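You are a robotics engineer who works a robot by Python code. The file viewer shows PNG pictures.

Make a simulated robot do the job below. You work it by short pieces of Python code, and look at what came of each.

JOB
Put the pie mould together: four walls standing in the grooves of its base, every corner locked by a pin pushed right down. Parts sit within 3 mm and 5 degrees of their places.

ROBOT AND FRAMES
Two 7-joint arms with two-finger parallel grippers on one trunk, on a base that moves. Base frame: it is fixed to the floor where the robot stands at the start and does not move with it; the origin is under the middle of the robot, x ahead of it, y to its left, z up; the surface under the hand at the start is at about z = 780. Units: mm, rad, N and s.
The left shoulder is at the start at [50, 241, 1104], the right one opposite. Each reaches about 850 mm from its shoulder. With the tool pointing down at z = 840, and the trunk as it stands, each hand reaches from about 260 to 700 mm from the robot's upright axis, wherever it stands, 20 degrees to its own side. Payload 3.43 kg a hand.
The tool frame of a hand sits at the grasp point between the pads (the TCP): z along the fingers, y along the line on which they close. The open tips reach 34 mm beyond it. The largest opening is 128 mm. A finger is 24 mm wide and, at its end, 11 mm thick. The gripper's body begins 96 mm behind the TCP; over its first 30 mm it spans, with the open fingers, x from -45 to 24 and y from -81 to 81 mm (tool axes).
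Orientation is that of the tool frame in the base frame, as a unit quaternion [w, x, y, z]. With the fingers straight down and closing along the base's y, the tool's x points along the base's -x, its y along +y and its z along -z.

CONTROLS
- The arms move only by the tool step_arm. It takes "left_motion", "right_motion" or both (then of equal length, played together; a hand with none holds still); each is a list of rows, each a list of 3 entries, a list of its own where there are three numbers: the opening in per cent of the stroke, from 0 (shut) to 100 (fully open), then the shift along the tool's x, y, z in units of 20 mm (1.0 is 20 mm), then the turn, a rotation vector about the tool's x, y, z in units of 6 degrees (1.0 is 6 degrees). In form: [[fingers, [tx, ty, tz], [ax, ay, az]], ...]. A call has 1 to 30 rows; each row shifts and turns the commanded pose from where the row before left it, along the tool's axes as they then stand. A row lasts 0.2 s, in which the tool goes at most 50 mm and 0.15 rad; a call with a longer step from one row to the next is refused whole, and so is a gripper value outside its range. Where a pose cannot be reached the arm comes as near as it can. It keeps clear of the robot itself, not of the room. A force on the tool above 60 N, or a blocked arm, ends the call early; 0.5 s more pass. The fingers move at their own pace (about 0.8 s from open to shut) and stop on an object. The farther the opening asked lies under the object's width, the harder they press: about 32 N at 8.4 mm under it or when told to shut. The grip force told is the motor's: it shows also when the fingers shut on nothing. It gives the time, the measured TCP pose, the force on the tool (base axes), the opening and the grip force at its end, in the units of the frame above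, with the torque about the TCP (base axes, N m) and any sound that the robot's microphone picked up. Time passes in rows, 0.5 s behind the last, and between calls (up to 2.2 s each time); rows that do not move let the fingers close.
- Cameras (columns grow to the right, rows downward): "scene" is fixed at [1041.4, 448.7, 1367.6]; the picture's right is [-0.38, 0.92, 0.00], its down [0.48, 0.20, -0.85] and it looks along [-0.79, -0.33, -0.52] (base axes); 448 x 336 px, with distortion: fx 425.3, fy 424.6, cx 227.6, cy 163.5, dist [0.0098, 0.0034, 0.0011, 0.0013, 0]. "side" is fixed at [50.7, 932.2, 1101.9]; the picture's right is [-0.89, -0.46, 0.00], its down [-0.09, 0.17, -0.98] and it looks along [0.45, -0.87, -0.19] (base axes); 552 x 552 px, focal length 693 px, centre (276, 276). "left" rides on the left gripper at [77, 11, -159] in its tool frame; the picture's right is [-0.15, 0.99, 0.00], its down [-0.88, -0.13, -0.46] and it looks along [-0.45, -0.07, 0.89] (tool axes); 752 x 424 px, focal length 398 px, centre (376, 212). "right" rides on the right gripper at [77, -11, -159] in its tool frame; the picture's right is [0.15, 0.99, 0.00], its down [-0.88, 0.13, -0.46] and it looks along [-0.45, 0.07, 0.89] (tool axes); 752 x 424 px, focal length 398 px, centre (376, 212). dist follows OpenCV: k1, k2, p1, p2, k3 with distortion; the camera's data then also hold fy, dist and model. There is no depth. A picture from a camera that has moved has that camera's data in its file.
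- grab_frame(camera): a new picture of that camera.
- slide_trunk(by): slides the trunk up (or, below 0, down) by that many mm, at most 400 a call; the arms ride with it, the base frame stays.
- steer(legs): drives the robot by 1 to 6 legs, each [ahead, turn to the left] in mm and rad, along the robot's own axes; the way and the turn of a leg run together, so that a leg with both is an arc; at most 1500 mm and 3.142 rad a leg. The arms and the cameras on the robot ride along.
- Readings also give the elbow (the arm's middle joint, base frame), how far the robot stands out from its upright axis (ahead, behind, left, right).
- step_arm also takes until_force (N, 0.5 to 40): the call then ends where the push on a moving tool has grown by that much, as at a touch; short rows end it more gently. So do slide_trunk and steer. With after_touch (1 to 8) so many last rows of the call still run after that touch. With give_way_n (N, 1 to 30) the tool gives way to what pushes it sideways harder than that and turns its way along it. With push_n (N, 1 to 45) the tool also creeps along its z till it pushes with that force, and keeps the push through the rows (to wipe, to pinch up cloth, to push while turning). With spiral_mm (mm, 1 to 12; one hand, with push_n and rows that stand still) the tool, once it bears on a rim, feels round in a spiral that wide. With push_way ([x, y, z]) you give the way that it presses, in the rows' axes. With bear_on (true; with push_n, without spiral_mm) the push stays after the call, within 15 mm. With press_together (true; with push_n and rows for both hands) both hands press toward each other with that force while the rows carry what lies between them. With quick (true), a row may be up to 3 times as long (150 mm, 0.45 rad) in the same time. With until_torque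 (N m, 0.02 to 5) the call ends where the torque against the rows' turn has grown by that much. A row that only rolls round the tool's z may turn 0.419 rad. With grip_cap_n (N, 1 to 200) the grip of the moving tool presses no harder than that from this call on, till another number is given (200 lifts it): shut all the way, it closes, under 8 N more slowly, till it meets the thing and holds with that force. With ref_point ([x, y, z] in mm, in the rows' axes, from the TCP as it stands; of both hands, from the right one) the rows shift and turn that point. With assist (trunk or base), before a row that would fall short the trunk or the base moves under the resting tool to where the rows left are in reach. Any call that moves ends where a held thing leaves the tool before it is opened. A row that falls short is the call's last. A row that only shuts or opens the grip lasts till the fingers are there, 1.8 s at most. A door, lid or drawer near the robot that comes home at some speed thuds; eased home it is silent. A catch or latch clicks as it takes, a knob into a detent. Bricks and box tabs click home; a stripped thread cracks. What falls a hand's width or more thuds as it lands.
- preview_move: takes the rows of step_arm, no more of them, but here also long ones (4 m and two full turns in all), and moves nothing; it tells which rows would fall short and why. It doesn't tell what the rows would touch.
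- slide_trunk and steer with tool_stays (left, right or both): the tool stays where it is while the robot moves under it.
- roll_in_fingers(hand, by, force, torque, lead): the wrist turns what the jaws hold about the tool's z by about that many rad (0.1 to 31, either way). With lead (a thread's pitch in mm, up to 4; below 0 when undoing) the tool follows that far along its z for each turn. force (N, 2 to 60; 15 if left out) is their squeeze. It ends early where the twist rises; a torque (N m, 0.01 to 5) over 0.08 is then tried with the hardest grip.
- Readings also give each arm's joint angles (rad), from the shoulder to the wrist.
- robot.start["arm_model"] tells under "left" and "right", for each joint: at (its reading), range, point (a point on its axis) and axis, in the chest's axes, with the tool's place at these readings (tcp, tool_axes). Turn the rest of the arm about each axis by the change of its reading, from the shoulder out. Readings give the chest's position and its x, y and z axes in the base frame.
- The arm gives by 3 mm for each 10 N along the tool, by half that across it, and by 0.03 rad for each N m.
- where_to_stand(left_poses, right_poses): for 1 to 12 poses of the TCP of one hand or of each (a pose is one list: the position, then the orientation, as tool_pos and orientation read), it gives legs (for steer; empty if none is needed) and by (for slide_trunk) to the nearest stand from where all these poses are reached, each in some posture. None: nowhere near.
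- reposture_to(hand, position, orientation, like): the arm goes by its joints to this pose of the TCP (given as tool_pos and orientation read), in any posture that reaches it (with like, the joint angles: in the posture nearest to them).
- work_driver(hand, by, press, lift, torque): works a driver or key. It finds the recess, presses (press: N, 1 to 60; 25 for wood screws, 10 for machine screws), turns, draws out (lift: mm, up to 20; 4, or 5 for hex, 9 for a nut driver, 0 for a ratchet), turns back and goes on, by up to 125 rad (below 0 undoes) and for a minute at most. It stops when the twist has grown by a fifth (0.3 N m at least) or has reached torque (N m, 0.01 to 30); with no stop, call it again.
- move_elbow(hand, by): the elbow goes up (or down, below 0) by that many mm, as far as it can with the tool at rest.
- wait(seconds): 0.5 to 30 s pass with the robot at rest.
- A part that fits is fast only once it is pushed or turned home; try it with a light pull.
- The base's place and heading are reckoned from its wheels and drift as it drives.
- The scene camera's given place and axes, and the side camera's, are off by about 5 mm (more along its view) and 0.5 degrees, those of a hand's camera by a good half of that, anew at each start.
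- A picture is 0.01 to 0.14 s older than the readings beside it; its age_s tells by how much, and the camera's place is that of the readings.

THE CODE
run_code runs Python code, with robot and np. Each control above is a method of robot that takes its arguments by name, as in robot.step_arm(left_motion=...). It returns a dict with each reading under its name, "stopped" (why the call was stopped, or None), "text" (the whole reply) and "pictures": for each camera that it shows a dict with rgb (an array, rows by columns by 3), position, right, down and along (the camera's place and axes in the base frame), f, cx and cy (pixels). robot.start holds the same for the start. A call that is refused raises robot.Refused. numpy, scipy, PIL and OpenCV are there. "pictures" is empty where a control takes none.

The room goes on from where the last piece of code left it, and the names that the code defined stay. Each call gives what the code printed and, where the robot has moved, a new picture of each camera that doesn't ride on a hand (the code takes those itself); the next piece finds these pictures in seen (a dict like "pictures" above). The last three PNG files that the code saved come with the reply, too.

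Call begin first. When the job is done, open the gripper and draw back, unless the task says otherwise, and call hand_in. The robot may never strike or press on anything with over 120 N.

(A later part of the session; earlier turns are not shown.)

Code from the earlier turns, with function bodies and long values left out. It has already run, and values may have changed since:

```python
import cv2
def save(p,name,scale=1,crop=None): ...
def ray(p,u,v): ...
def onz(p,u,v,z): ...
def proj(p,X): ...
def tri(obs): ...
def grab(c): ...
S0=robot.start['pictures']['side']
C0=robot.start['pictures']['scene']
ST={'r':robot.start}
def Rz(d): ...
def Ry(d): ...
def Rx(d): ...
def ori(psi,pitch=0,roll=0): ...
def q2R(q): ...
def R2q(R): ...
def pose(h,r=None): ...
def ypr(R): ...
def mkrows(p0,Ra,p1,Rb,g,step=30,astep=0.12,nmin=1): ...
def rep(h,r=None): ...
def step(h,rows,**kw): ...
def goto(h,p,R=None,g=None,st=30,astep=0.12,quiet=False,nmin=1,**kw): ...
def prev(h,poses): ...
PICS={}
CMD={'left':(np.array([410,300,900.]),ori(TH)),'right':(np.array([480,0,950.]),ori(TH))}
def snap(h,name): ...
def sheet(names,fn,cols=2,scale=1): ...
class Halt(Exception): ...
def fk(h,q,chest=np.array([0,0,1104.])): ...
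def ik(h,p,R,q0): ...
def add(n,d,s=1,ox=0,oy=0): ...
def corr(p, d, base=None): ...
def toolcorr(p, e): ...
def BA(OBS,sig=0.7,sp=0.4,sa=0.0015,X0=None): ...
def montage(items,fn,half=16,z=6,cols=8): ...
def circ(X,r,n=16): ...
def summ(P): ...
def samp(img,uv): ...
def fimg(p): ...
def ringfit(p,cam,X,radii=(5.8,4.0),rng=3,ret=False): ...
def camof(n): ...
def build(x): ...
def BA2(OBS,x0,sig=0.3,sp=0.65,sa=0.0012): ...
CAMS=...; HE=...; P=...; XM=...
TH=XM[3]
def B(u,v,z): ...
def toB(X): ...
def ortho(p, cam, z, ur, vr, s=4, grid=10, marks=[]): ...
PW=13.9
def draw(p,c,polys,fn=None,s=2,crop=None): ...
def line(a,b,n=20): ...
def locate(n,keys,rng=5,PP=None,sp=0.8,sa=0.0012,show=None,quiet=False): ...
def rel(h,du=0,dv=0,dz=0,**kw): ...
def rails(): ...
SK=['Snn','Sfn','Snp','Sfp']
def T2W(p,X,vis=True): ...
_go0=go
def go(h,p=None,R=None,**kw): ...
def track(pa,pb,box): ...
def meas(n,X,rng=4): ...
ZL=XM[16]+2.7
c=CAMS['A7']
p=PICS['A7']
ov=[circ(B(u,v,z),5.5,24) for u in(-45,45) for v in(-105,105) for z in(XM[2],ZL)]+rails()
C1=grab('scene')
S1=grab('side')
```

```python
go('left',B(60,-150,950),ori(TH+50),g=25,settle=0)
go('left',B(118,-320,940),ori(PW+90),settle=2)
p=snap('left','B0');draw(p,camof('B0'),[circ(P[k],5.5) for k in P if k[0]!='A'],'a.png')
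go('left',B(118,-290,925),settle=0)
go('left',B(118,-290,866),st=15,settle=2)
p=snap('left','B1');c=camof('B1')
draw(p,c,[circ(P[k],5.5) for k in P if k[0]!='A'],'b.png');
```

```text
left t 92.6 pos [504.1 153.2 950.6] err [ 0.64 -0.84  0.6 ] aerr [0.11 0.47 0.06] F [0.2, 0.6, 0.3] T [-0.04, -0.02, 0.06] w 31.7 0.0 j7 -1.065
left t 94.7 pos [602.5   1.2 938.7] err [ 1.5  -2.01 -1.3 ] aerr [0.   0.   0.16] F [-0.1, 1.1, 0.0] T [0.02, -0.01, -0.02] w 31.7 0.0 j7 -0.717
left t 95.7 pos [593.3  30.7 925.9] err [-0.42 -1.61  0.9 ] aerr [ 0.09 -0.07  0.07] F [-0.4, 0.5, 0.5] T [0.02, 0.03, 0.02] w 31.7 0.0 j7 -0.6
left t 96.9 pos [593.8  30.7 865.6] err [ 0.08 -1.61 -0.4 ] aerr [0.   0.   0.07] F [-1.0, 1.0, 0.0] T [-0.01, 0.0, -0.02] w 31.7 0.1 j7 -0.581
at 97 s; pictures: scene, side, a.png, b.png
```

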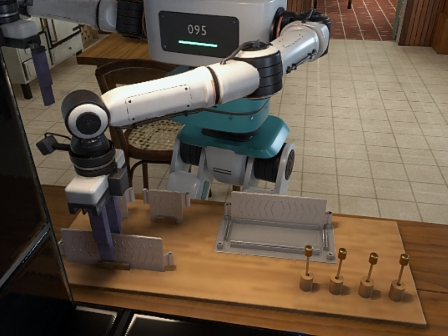

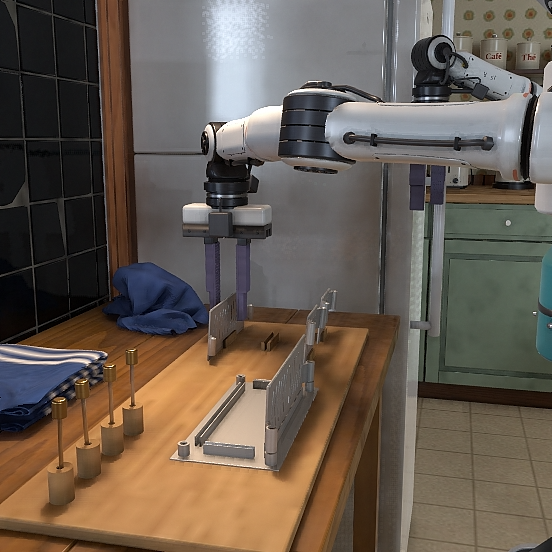

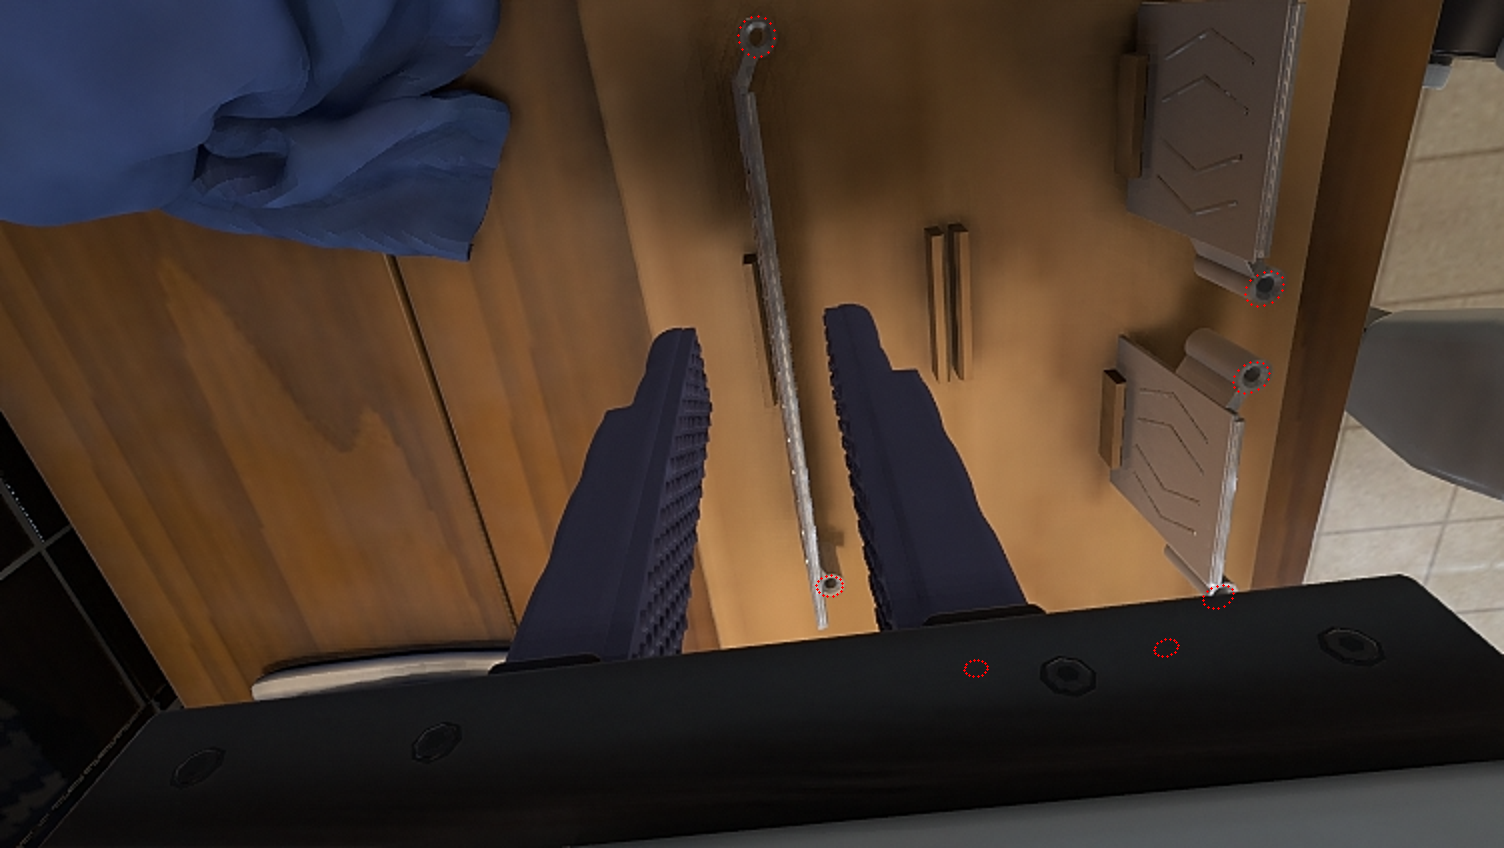

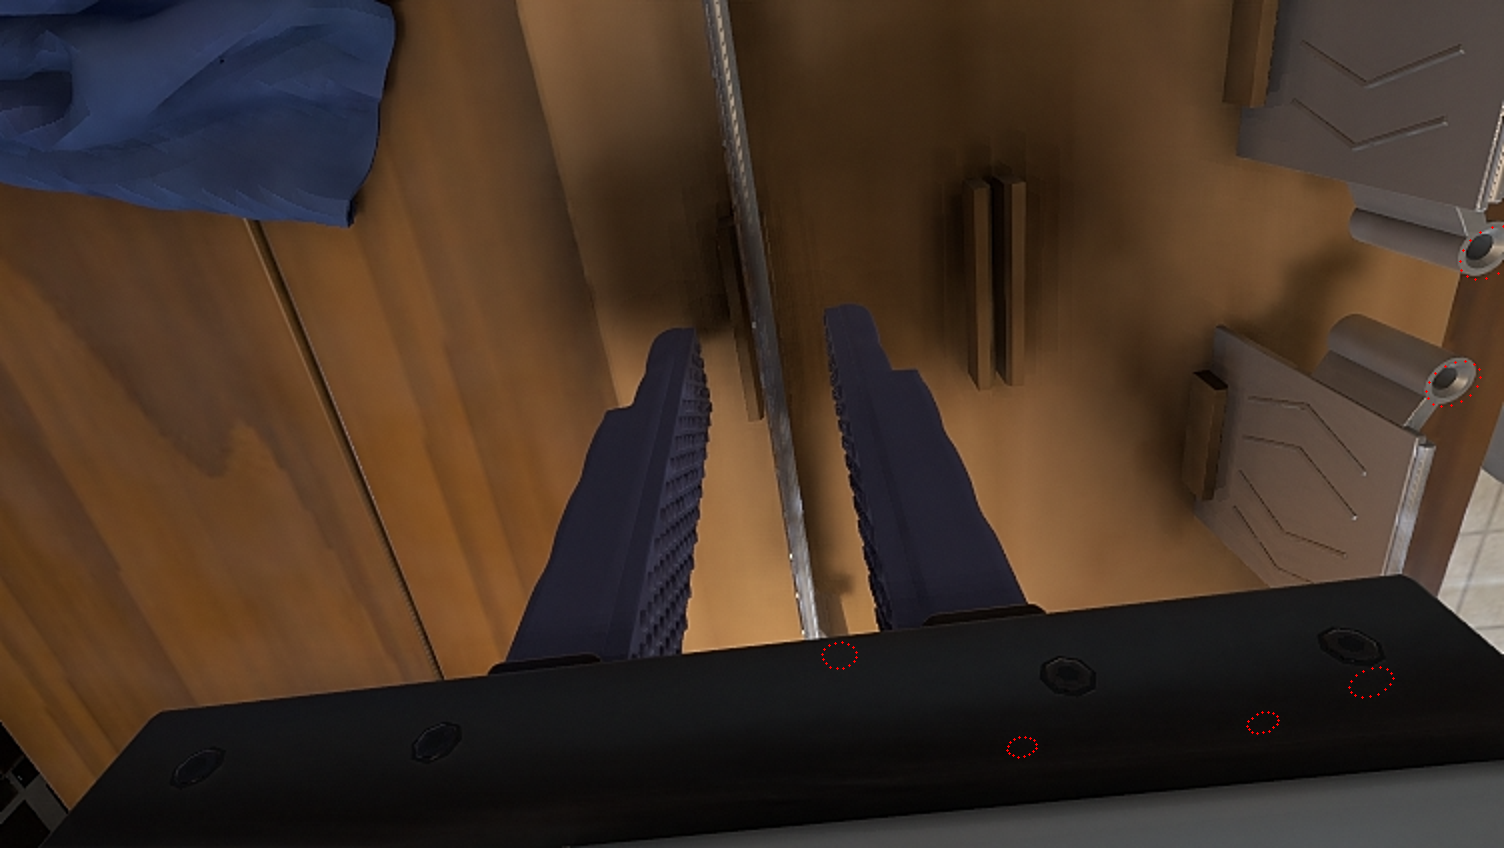

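```python
locate('B0',['Bm','Bp','Dp','Cm']);locate('B1',['Cm'],rng=4)
go('left',g=0,settle=0);go('left',settle=2)
p=snap('left','B2');locate('B2',['Cm'],rng=4,show='b.png');print(track(PICS['B1'],p,(700,170,740,210)))
rel('left',dz=20,st=5)
rel('left',dz=100,st=20)
go('left',B(50,-150,986),ori(TH+150),st=25,astep=0.09,settle=0)
go('left',B(37,-60,986),ori(TH+210),st=25,astep=0.09,settle=0)
go('left',B(37,0,986),ori(TH+270),st=25,astep=0.09)
```

```text
B0 tool(B) vis [ 119.71 -321.94  938.31] read [ 118.97 -322.31  938.7 ] cmd [ 118. -320.  940.] ypr [104.03  -0.01  -0.02] res 0.33
B1 tool(B) vis [ 117.29 -291.14  866.23] read [ 117.69 -291.58  865.6 ] cmd [ 118. -290.  866.] ypr [103.96  -0.     0.01] res 0.04
left t 97.7 pos [593.6  31.8 866. ] err [-0.12 -0.51  0.  ] aerr [ 0.2  -0.3   0.16] F [2.1, 0.1, 0.1] T [0.09, -0.18, -0.01] w 1.6 32.4 j7 -0.579
left t 98.4 pos [593.6  31.8 866. ] err [-0.12 -0.51  0.  ] aerr [ 0.2  -0.3   0.16] F [2.9, 1.5, -0.1] T [0.06, -0.16, 0.03] w 1.5 32.3 j7 -0.578
B2 tool(B) vis [ 117.94 -289.35  866.44] read [ 117.76 -290.47  866.  ] cmd [ 118. -290.  866.] ypr [104.04  -0.12  -0.33] res 0.06
[5.81 0.14]
left t 99.5 pos [594.4  31.6 884.9] err [ 0.68 -0.71 -1.1 ] aerr [0.16 0.02 0.07] F [0.8, 0.8, -0.8] T [0.01, 0.02, -0.02] w 1.5 31.5 j7 -0.592
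left t 101.0 pos [594.2  30.1 987.2] err [ 0.48 -2.21  1.2 ] aerr [0.16 0.02 0.07] F [0.0, 0.2, -1.5] T [-0.02, -0.01, 0.01] w 1.5 32.3 j7 -0.656
left t 103.9 pos [495.  151.3 986. ] err [ 1.24 -0.31  0.  ] aerr [-0.13 -0.1  -0.49] F [0.5, 0.6, -0.8] T [0.03, 0.03, 0.05] w 1.5 32.0 j7 0.686
left t 106.7 pos [458.3 234.2 985.7] err [-0.99 -1.56 -0.3 ] aerr [-0.19  0.17 -0.15] F [0.4, 0.6, -1.3] T [-0.01, 0.02, 0.03] w 1.5 32.0 j7 1.653
left t 109.5 pos [445.4 293.6 986.8] err [ 0.67 -0.36  0.8 ] aerr [-0.07 -0.09  0.17] F [0.1, 0.8, -1.3] T [-0.02, 0.02, 0.02] w 1.5 32.1 j7 2.585
at 110 s; pictures: scene, side, b.png
```

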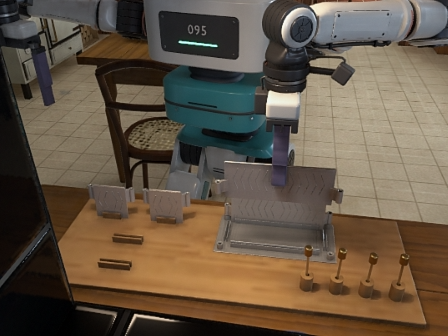

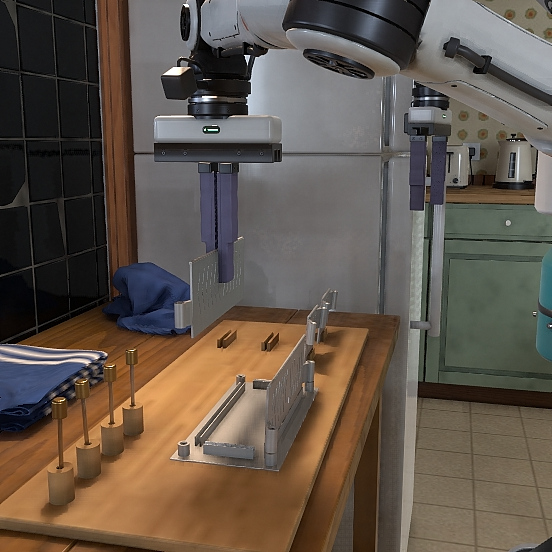

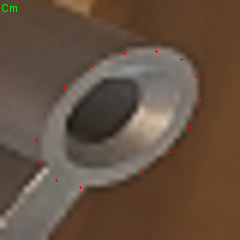

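```python
P['Am']=B(-45.7,-104.8,ZL);P['Ap']=B(-45.7,105.2,ZL)
go('left',B(37,0,900),st=15,settle=0)
go('left',B(37,0,883),st=6,settle=2)
p=snap('left','B3');c=camof('B3')
draw(p,c,[circ(P[k],5.5) for k in SK+['Am','Ap']]+rails(),'a.png')
save(grab('side'),'b.png',6,(160,330,300,480))
save(grab('scene'),'c.png',10,(205,185,345,265))
```

```text
left t 111.1 pos [445.2 292.1 900.2] err [ 0.47 -1.86  0.2 ] aerr [-0.07 -0.09  0.08] F [-0.1, 0.2, -0.8] T [-0.03, 0.0, -0.04] w 1.5 32.0 j7 2.615
left t 112.2 pos [444.8 294.5 882.8] err [ 0.07  0.54 -0.2 ] aerr [-0.07 -0.09  0.01] F [-0.1, 0.0, -0.4] T [-0.02, -0.03, 0.0] w 1.5 31.5 j7 2.615
at 112 s; pictures: scene, side, a.png, b.png, c.png
```

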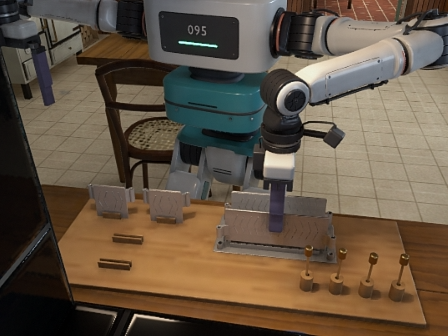

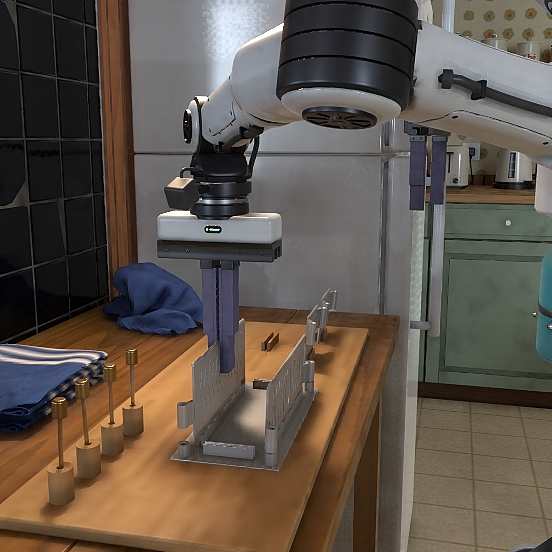

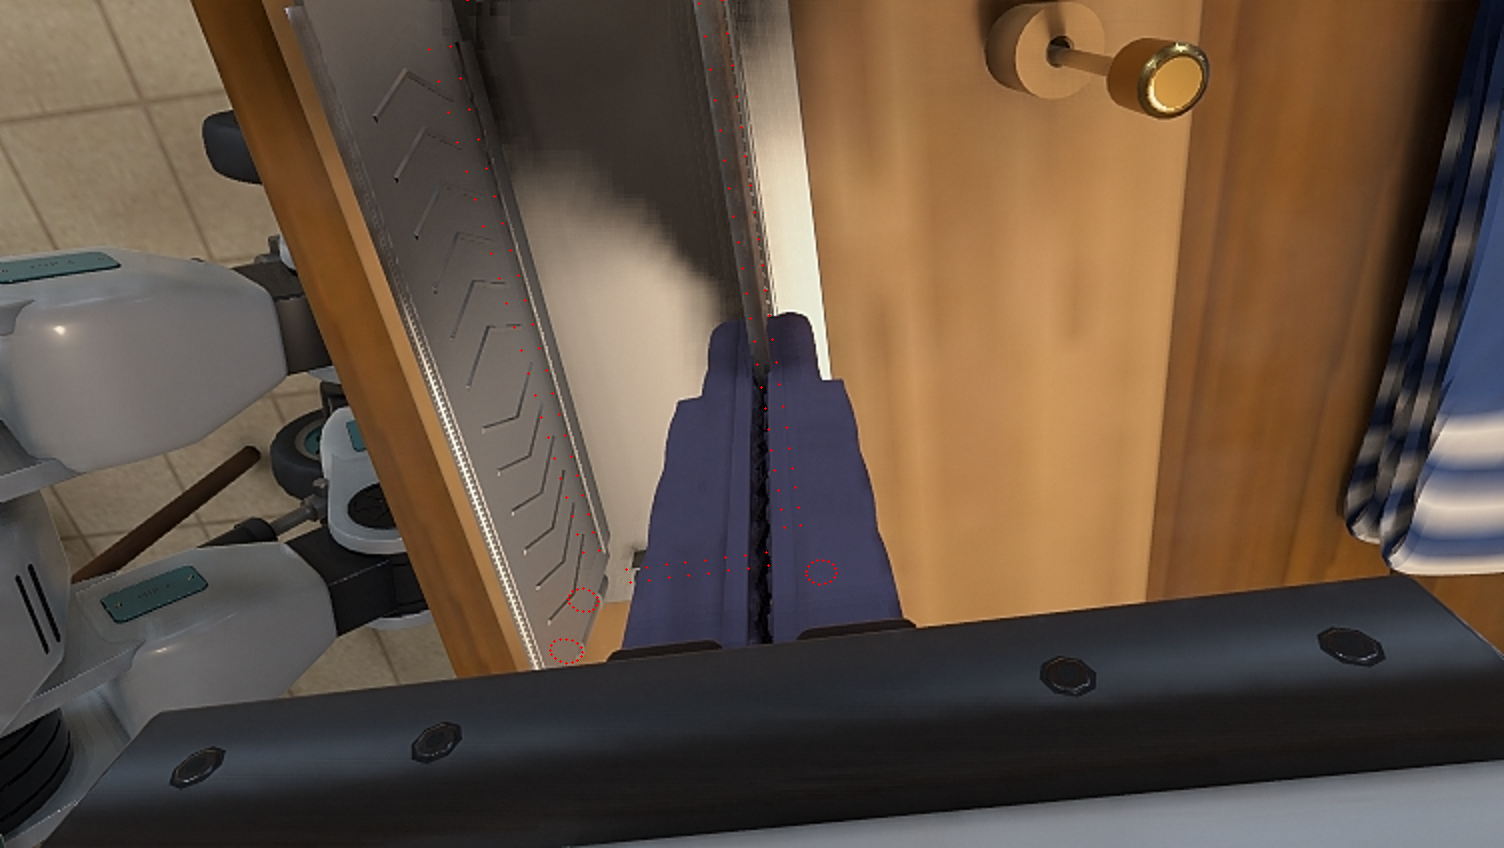

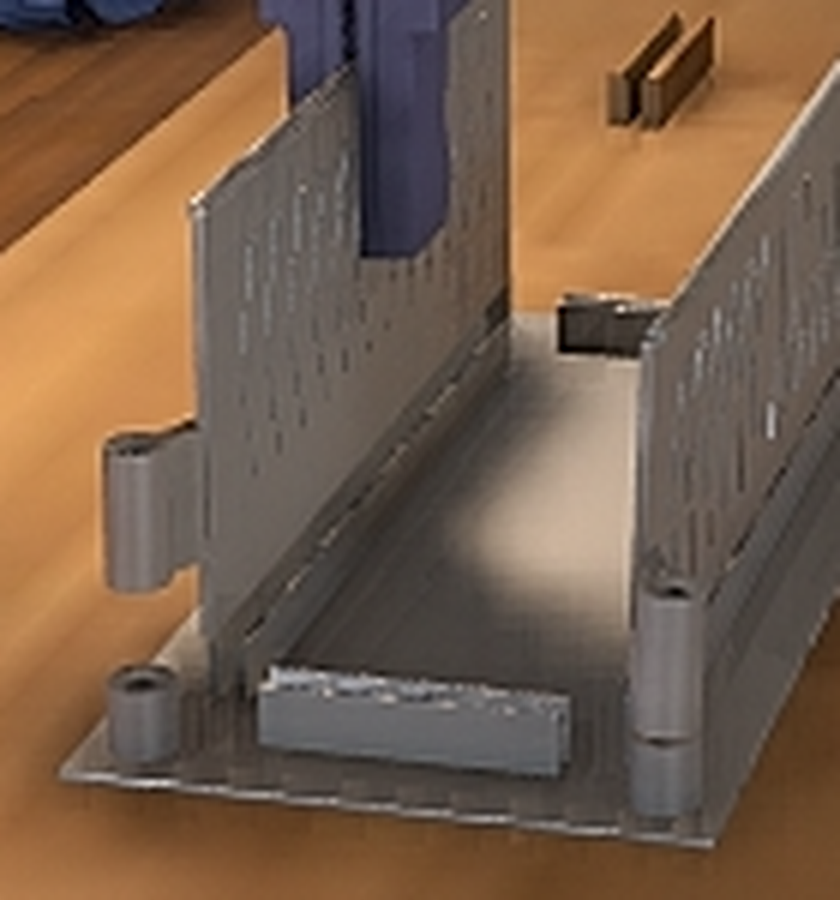

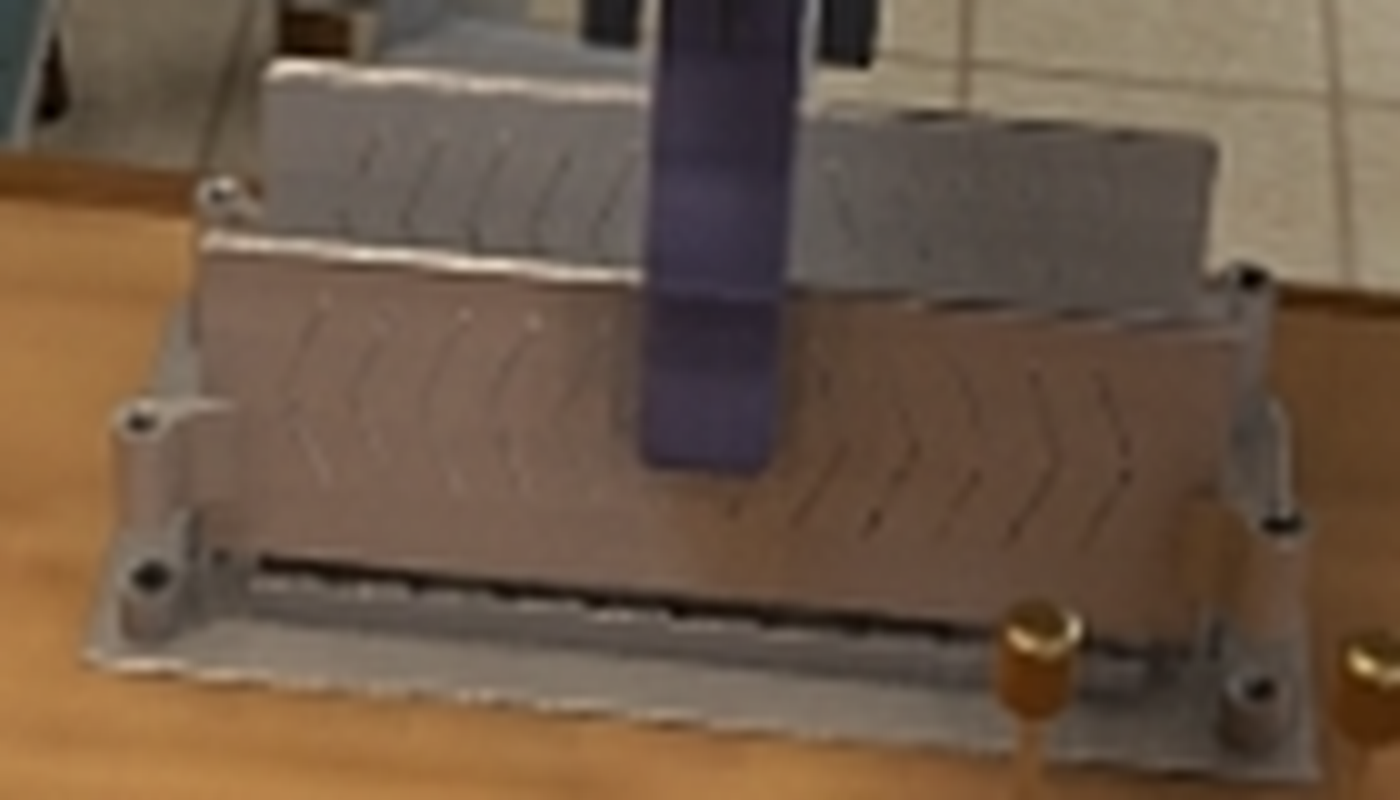

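```python
rel('left',du=-0.5,dv=0.3)
r=rel('left',dz=-20,st=1.5,settle=0,until_force=5)
print(toB(pose('left')[0]),toB(CMD['left'][0]))
p=snap('left','B4');c=camof('B4')
draw(p,c,rails(),'a.png',6,(170,0,420,100))
save(grab('side'),'b.png',6,(160,330,300,480))
save(grab('scene'),'c.png',10,(205,185,345,265))
```

```text
left t 112.7 pos [444.8 294.6 882.8] err [ 0.63  0.47 -0.2 ] aerr [-0.07 -0.09  0.08] F [0.2, 0.2, -1.2] T [-0.01, 0.0, 0.02] w 1.5 32.3 j7 2.615
STOPPED stopped in row 14 (left hand): the force on the tool changed by as much as was asked; the commanded pose now lies on the row's line, as far along as the tool got
left t 116.1 pos [445.7 294.7 867. ] err [1.53 0.57 4.  ] aerr [-0.07 -0.09  0.01] F [0.3, -0.2, 0.0] T [0.0, 0.0, 0.01] w 1.5 31.7 j7 2.618
[ 38.12   0.48 867.  ] [ 36.5   0.3 867. ]
at 116 s; pictures: scene, side, a.png, b.png, c.png
```

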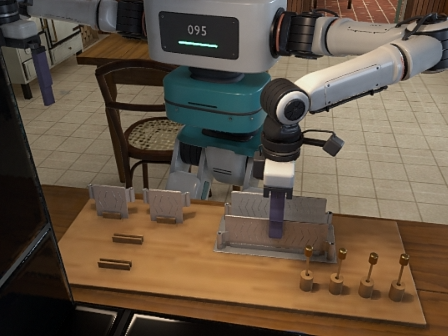

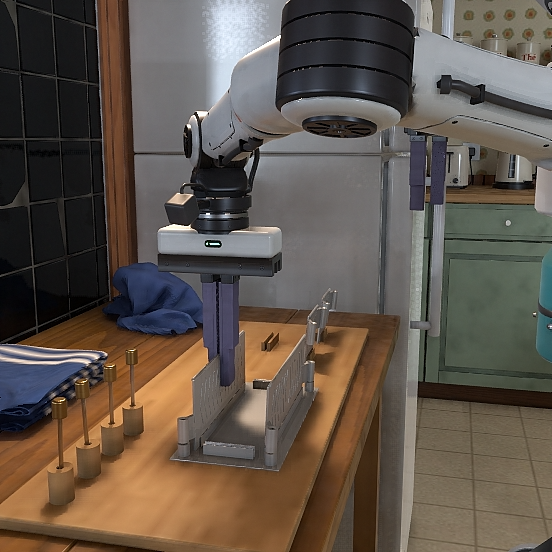

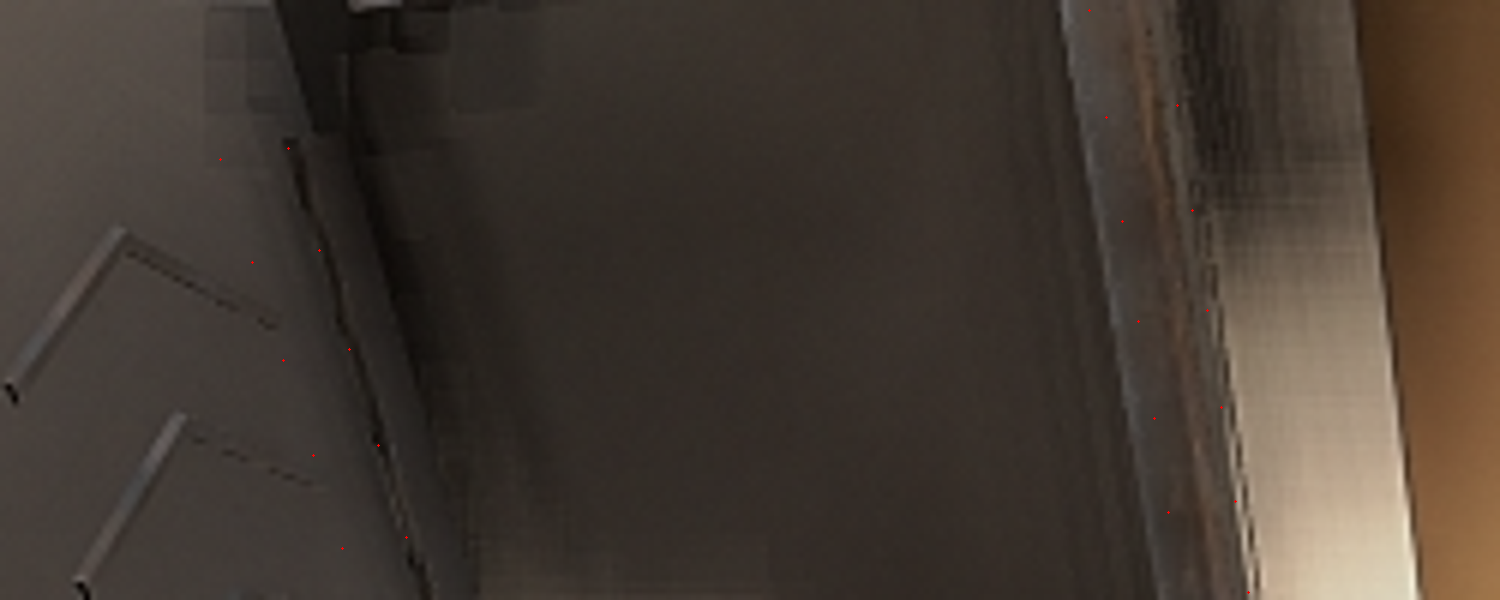

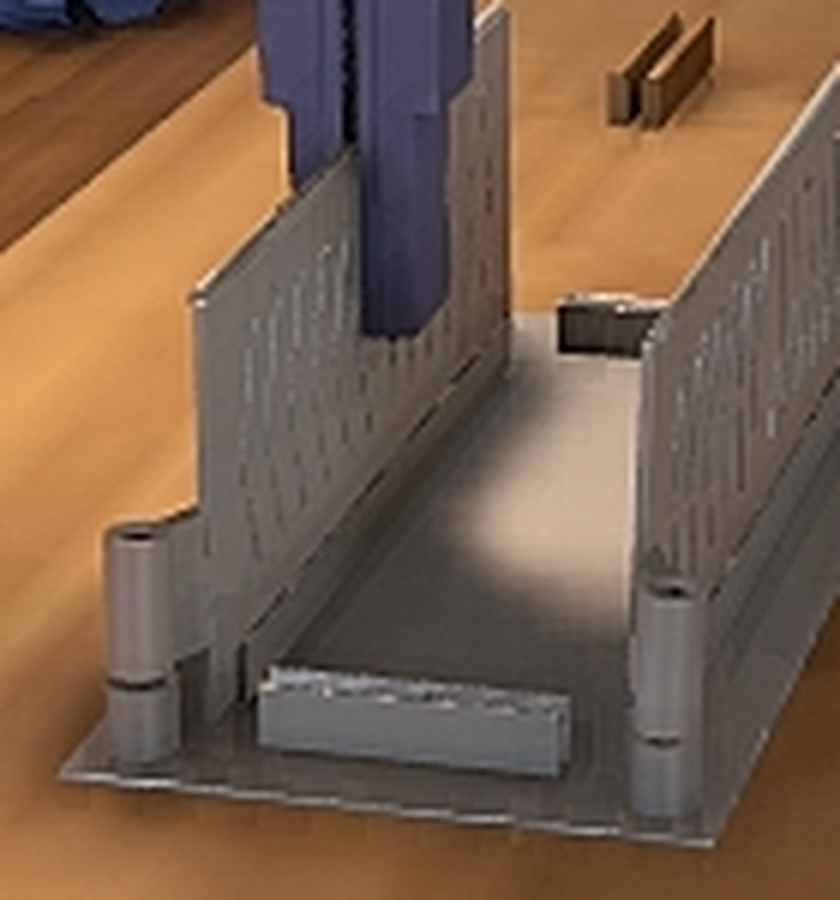

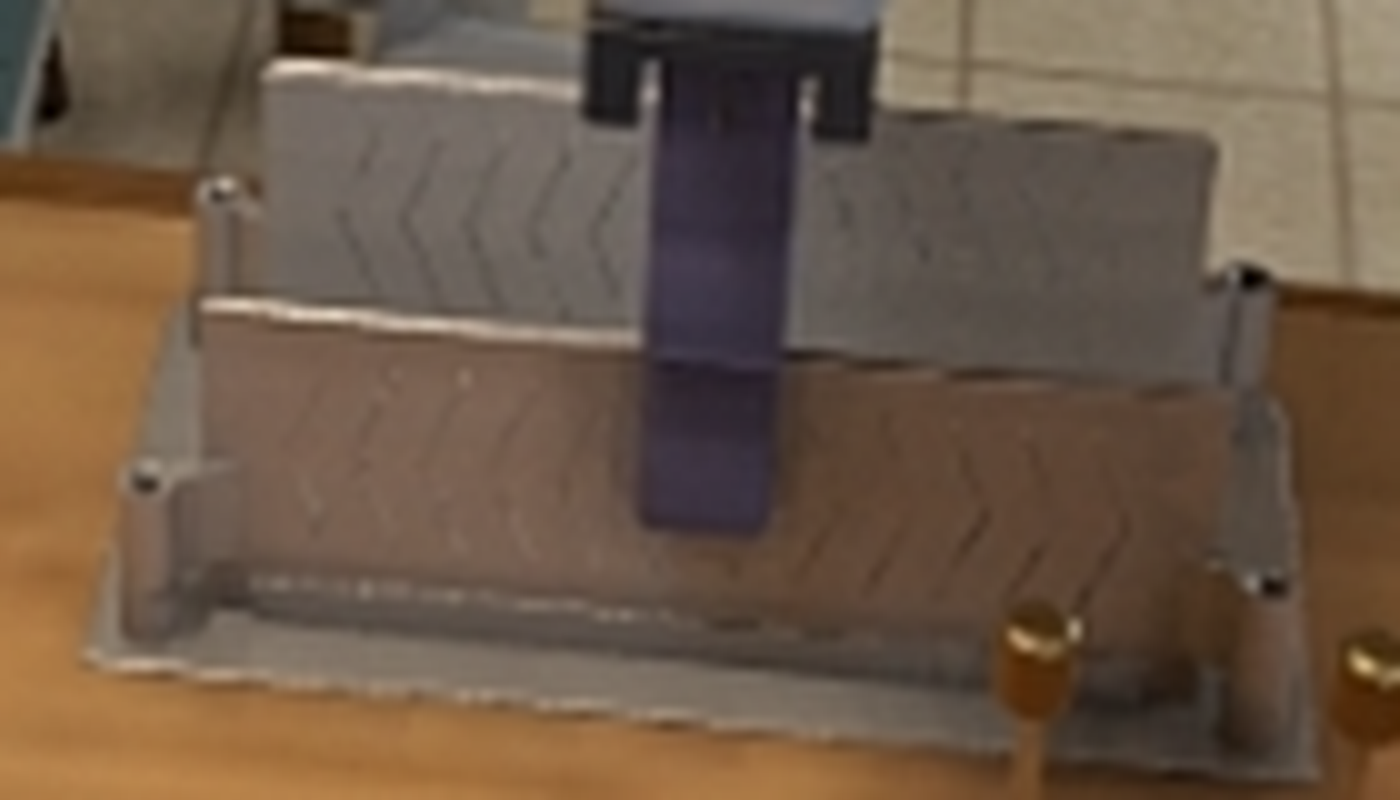

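```python
go('left',g=8,settle=1);go('left',g=20,settle=1)
rel('left',dz=75,st=15)
go('left',B(10,0,945),ori(TH+180),g=100,settle=2)
snap('left','B5')
go('left',B(-25,-20,965),ori(TH+180),g=100,settle=2)
snap('left','B6')
sheet(['B5','B6'],'a.png',1,2)
```

```text
left t 117.0 pos [445.7 294.8 866.9] err [ 1.53  0.67 -0.1 ] aerr [-0.07 -0.09  0.08] F [0.2, 0.1, -0.7] T [0.01, 0.0, 0.0] w 10.5 0.0 j7 2.618
left t 118.0 pos [445.7 294.8 866.9] err [ 1.53  0.67 -0.1 ] aerr [-0.07 -0.09  0.08] F [0.0, -0.4, -0.5] T [-0.01, 0.02, 0.01] w 25.5 0.0 j7 2.618
left t 119.5 pos [444.3 292.3 941.4] err [ 0.13 -1.83 -0.6 ] aerr [-0.07 -0.09  0.08] F [0.1, 0.0, -0.2] T [0.01, 0.01, -0.01] w 25.5 0.0 j7 2.602
left t 122.8 pos [418.4 286.7 944.7] err [-0.13 -0.71 -0.3 ] aerr [-0.1  -0.13 -0.04] F [0.3, 1.2, -0.1] T [-0.01, 0.03, -0.04] w 127.9 0.0 j7 1.1
left t 123.7 pos [390.2 260.3 963.3] err [ 0.76  0.79 -1.7 ] aerr [ 0.03 -0.23  0.08] F [0.0, -0.8, -0.1] T [-0.01, -0.02, -0.02] w 127.9 0.0 j7 1.23
at 124 s; pictures: scene, side, a.png
```

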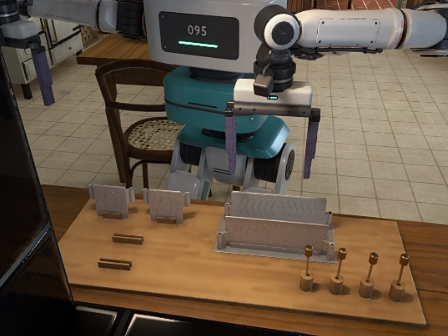

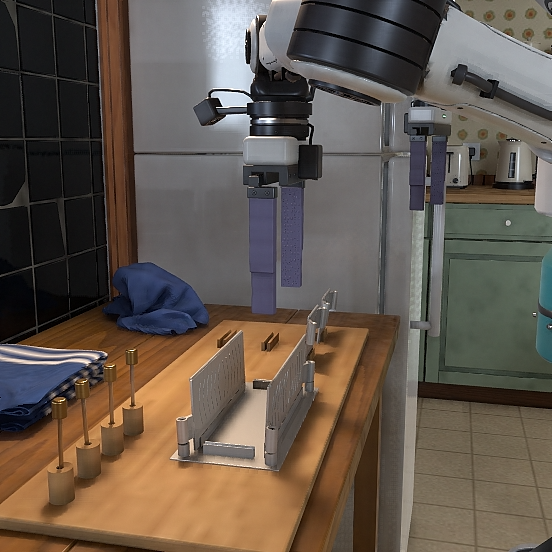

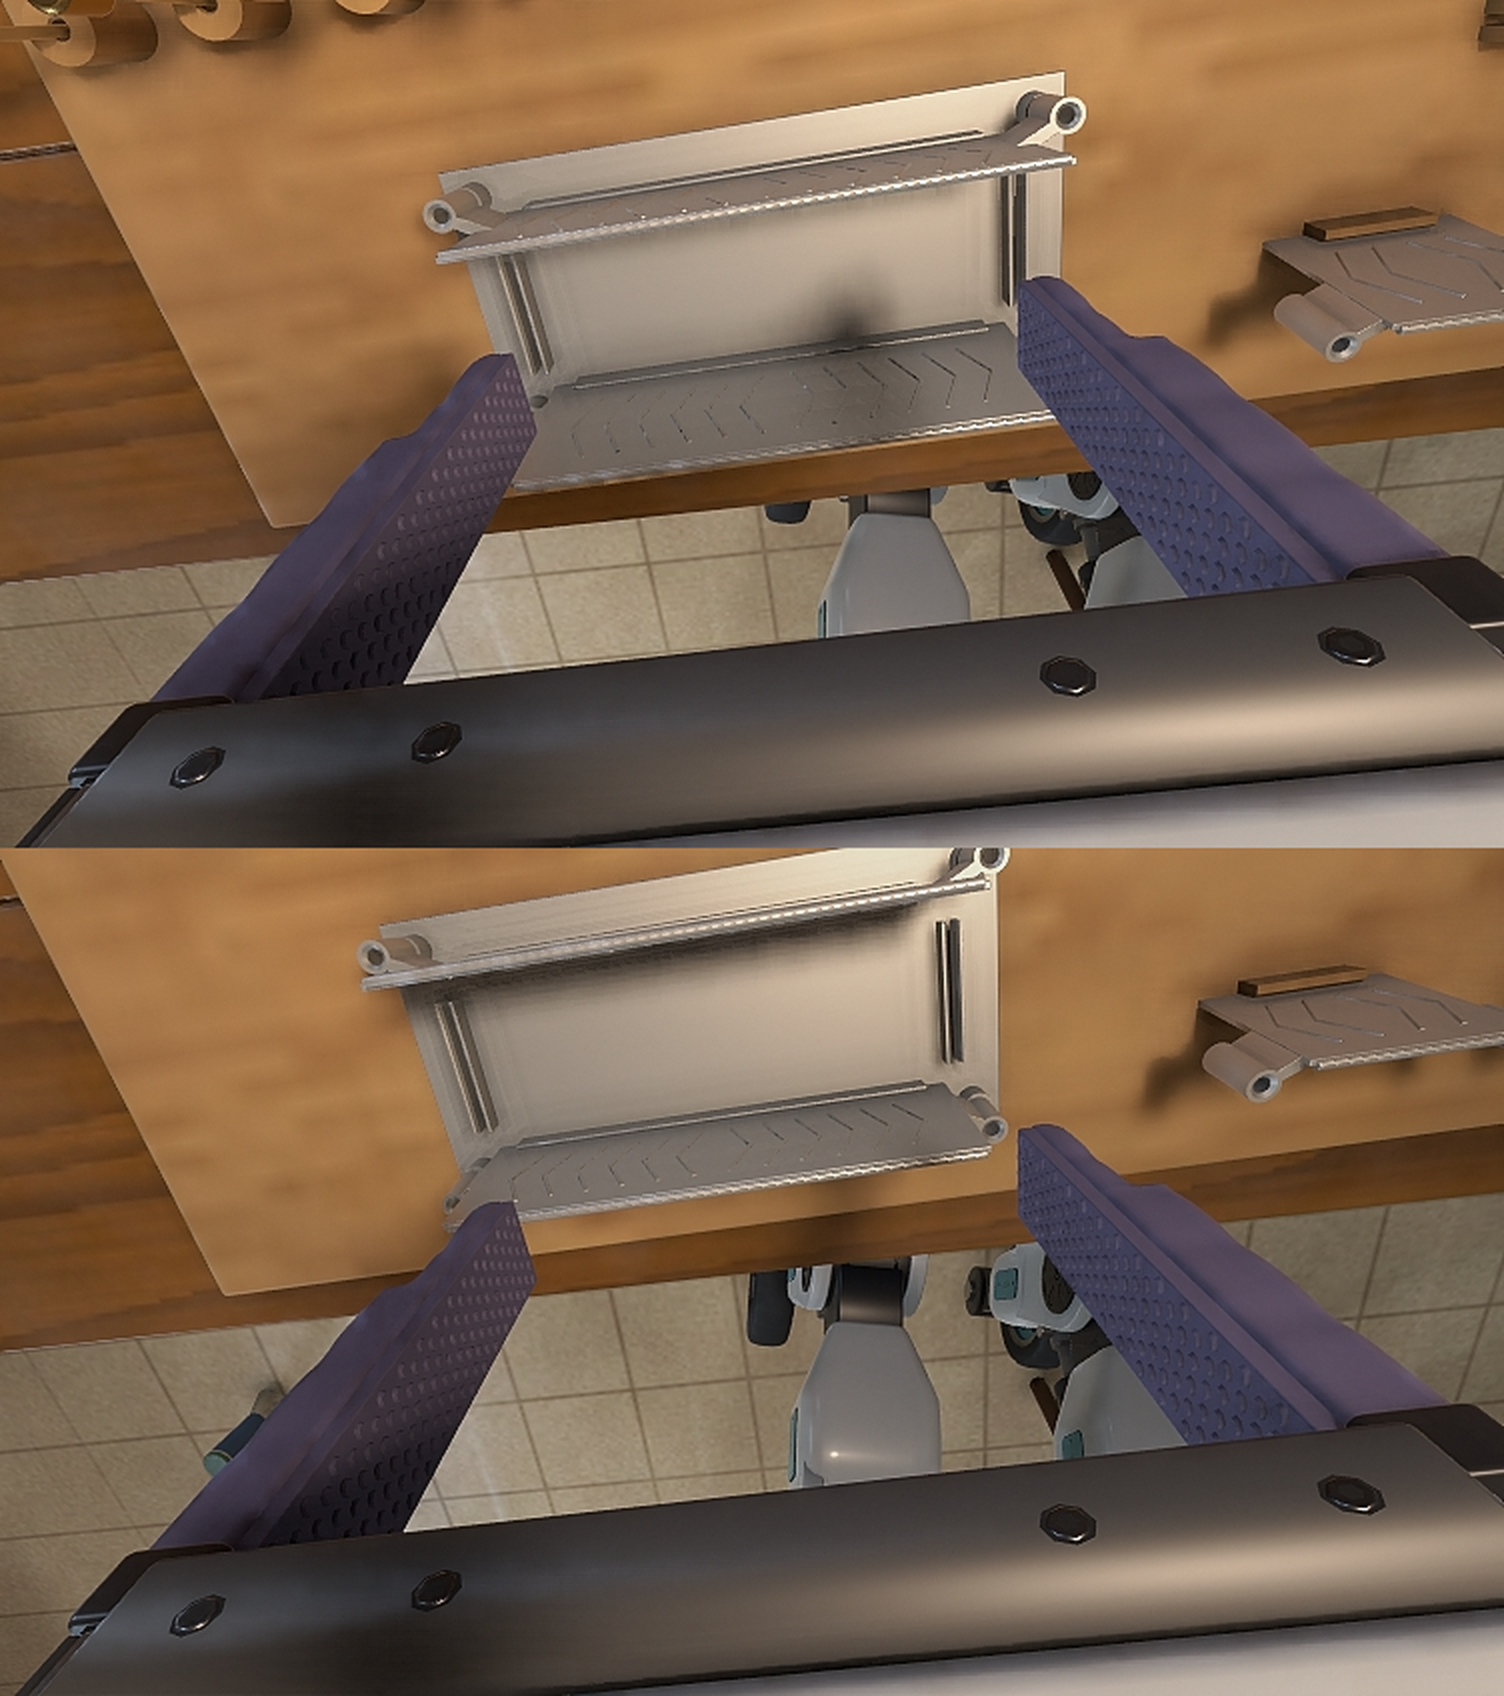

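```python
def cam_in_tool(h):
    ns=[n for n in PICS if PICS[n]['hand']==h][:20]
    return np.mean([PICS[n]['tR'].T@(corr(PICS[n],HE[h])['position']-PICS[n]['tp']) for n in ns],0)
CT={h:cam_in_tool(h) for h in HE};print(CT)
def lookdown(X,psi,zc,name,pitch=12,h='left'):
    R=ori(psi,pitch);tp=np.array([X[0],X[1],zc])-R@CT[h]
    go(h,tp,R,settle=2,quiet=True);p=snap(h,name);c=camof(name)
    print(name,'cam',toB(c['position']),'tcp',toB(tp))
    return p,c
print(ori(TH+180,12)[:,2])
items=[]
for nm,(u,v) in dict(fp=(45,105),fn=(45,-105),nn=(-45,-105),np=(-45,105)).items():
    p,c=lookdown(B(u,v,0),TH+180,1125,'K'+nm)
    items.append((p,proj(c,B(u,v,ZL)),nm,[proj(c,circ(B(u,v,ZL),5.5))]))
montage(items,'a.png',19,10,4)
```

```text
{'left': array([  79.2 ,   10.14, -161.84]), 'right': array([  73.97,  -10.85, -155.02])}
[ 0.2   0.05 -0.98]
Kfp cam [  48.28  105.26 1125.7 ] tcp [  1.18 115.14 950.23]
Kfn cam [  46.27 -104.96 1126.71] tcp [  1.18 -94.86 950.23]
Knn cam [ -45.37 -104.08 1126.71] tcp [-88.82 -94.86 950.23]
Knp cam [ -42.46  106.01 1125.8 ] tcp [-88.82 115.14 950.23]
at 131 s; pictures: scene, side, a.png
```

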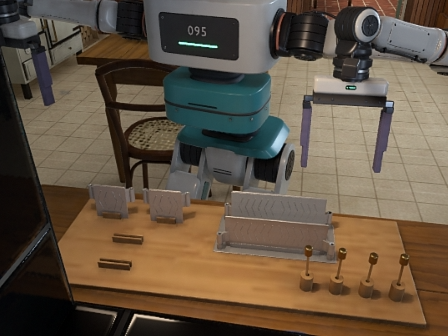

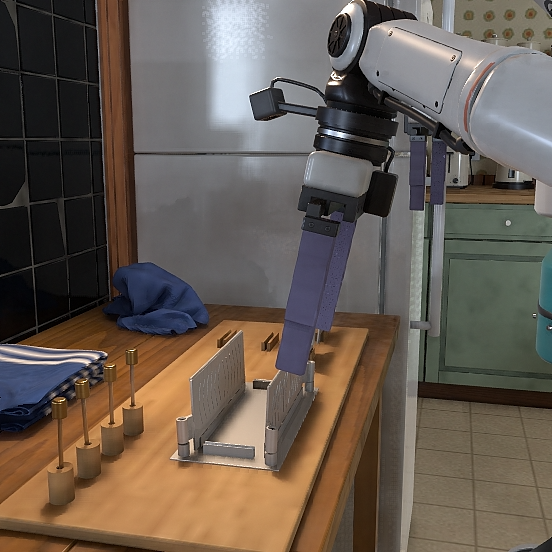

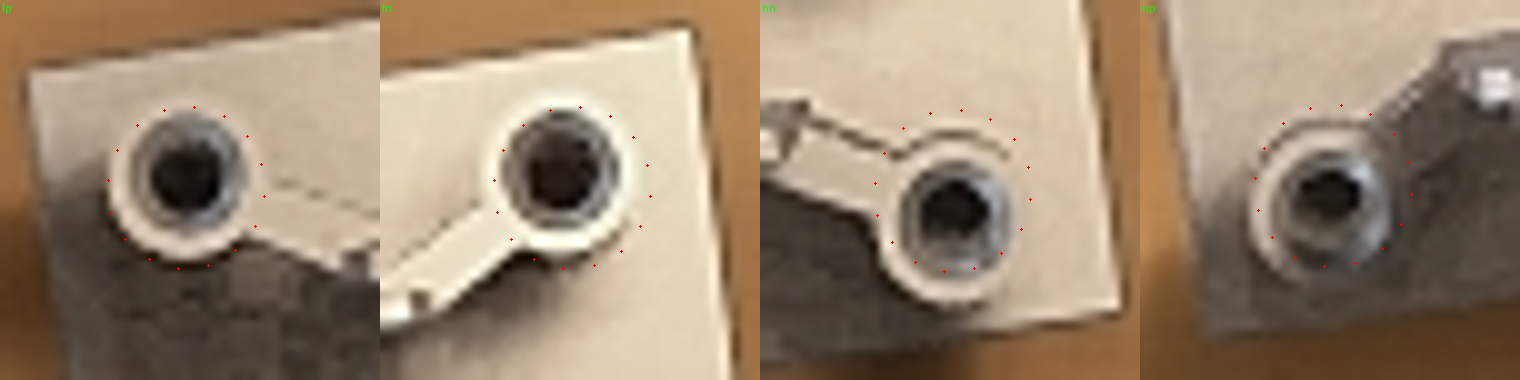

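```python
go('left',B(-20,-60,965),ori(TH+135),g=25,settle=0)
go('left',B(-21.3,-230,935),ori(PW+90),settle=1)
go('left',B(-21.3,-230,866),st=15,settle=2)
p=snap('left','C1');locate('C1',['Cm','Dp'],rng=4);c=CAMS['C1']
draw(p,c,[circ(P[k],5.5) for k in ['Cm','Cp','Dp']],'a.png');
```

```text
left t 132.6 pos [404.5 221.7 965.4] err [ 0.5  -0.22  0.4 ] aerr [-0.02  0.36 -0.38] F [-0.2, 0.2, 0.3] T [0.04, -0.01, 0.0] w 32.1 0.0 j7 0.504
left t 134.5 pos [445.2  57.7 934.4] err [ 1.18  1.01 -0.6 ] aerr [ 0.03  0.41 -0.25] F [0.0, 0.0, 0.2] T [-0.01, 0.0, 0.01] w 32.1 0.1 j7 -0.077
left t 135.9 pos [445.9  57.6 865.1] err [ 1.88  0.91 -0.9 ] aerr [ 0.03  0.41 -0.09] F [0.2, 0.2, 0.4] T [-0.02, 0.0, -0.01] w 32.1 0.0 j7 -0.052
C1 tool(B) vis [ -17.24 -229.44  862.44] read [ -19.25 -229.58  865.1 ] cmd [ -21.3 -230.   866. ] ypr [103.82  -0.14   0.39] res 0.5
at 136 s; pictures: scene, side, a.png
```

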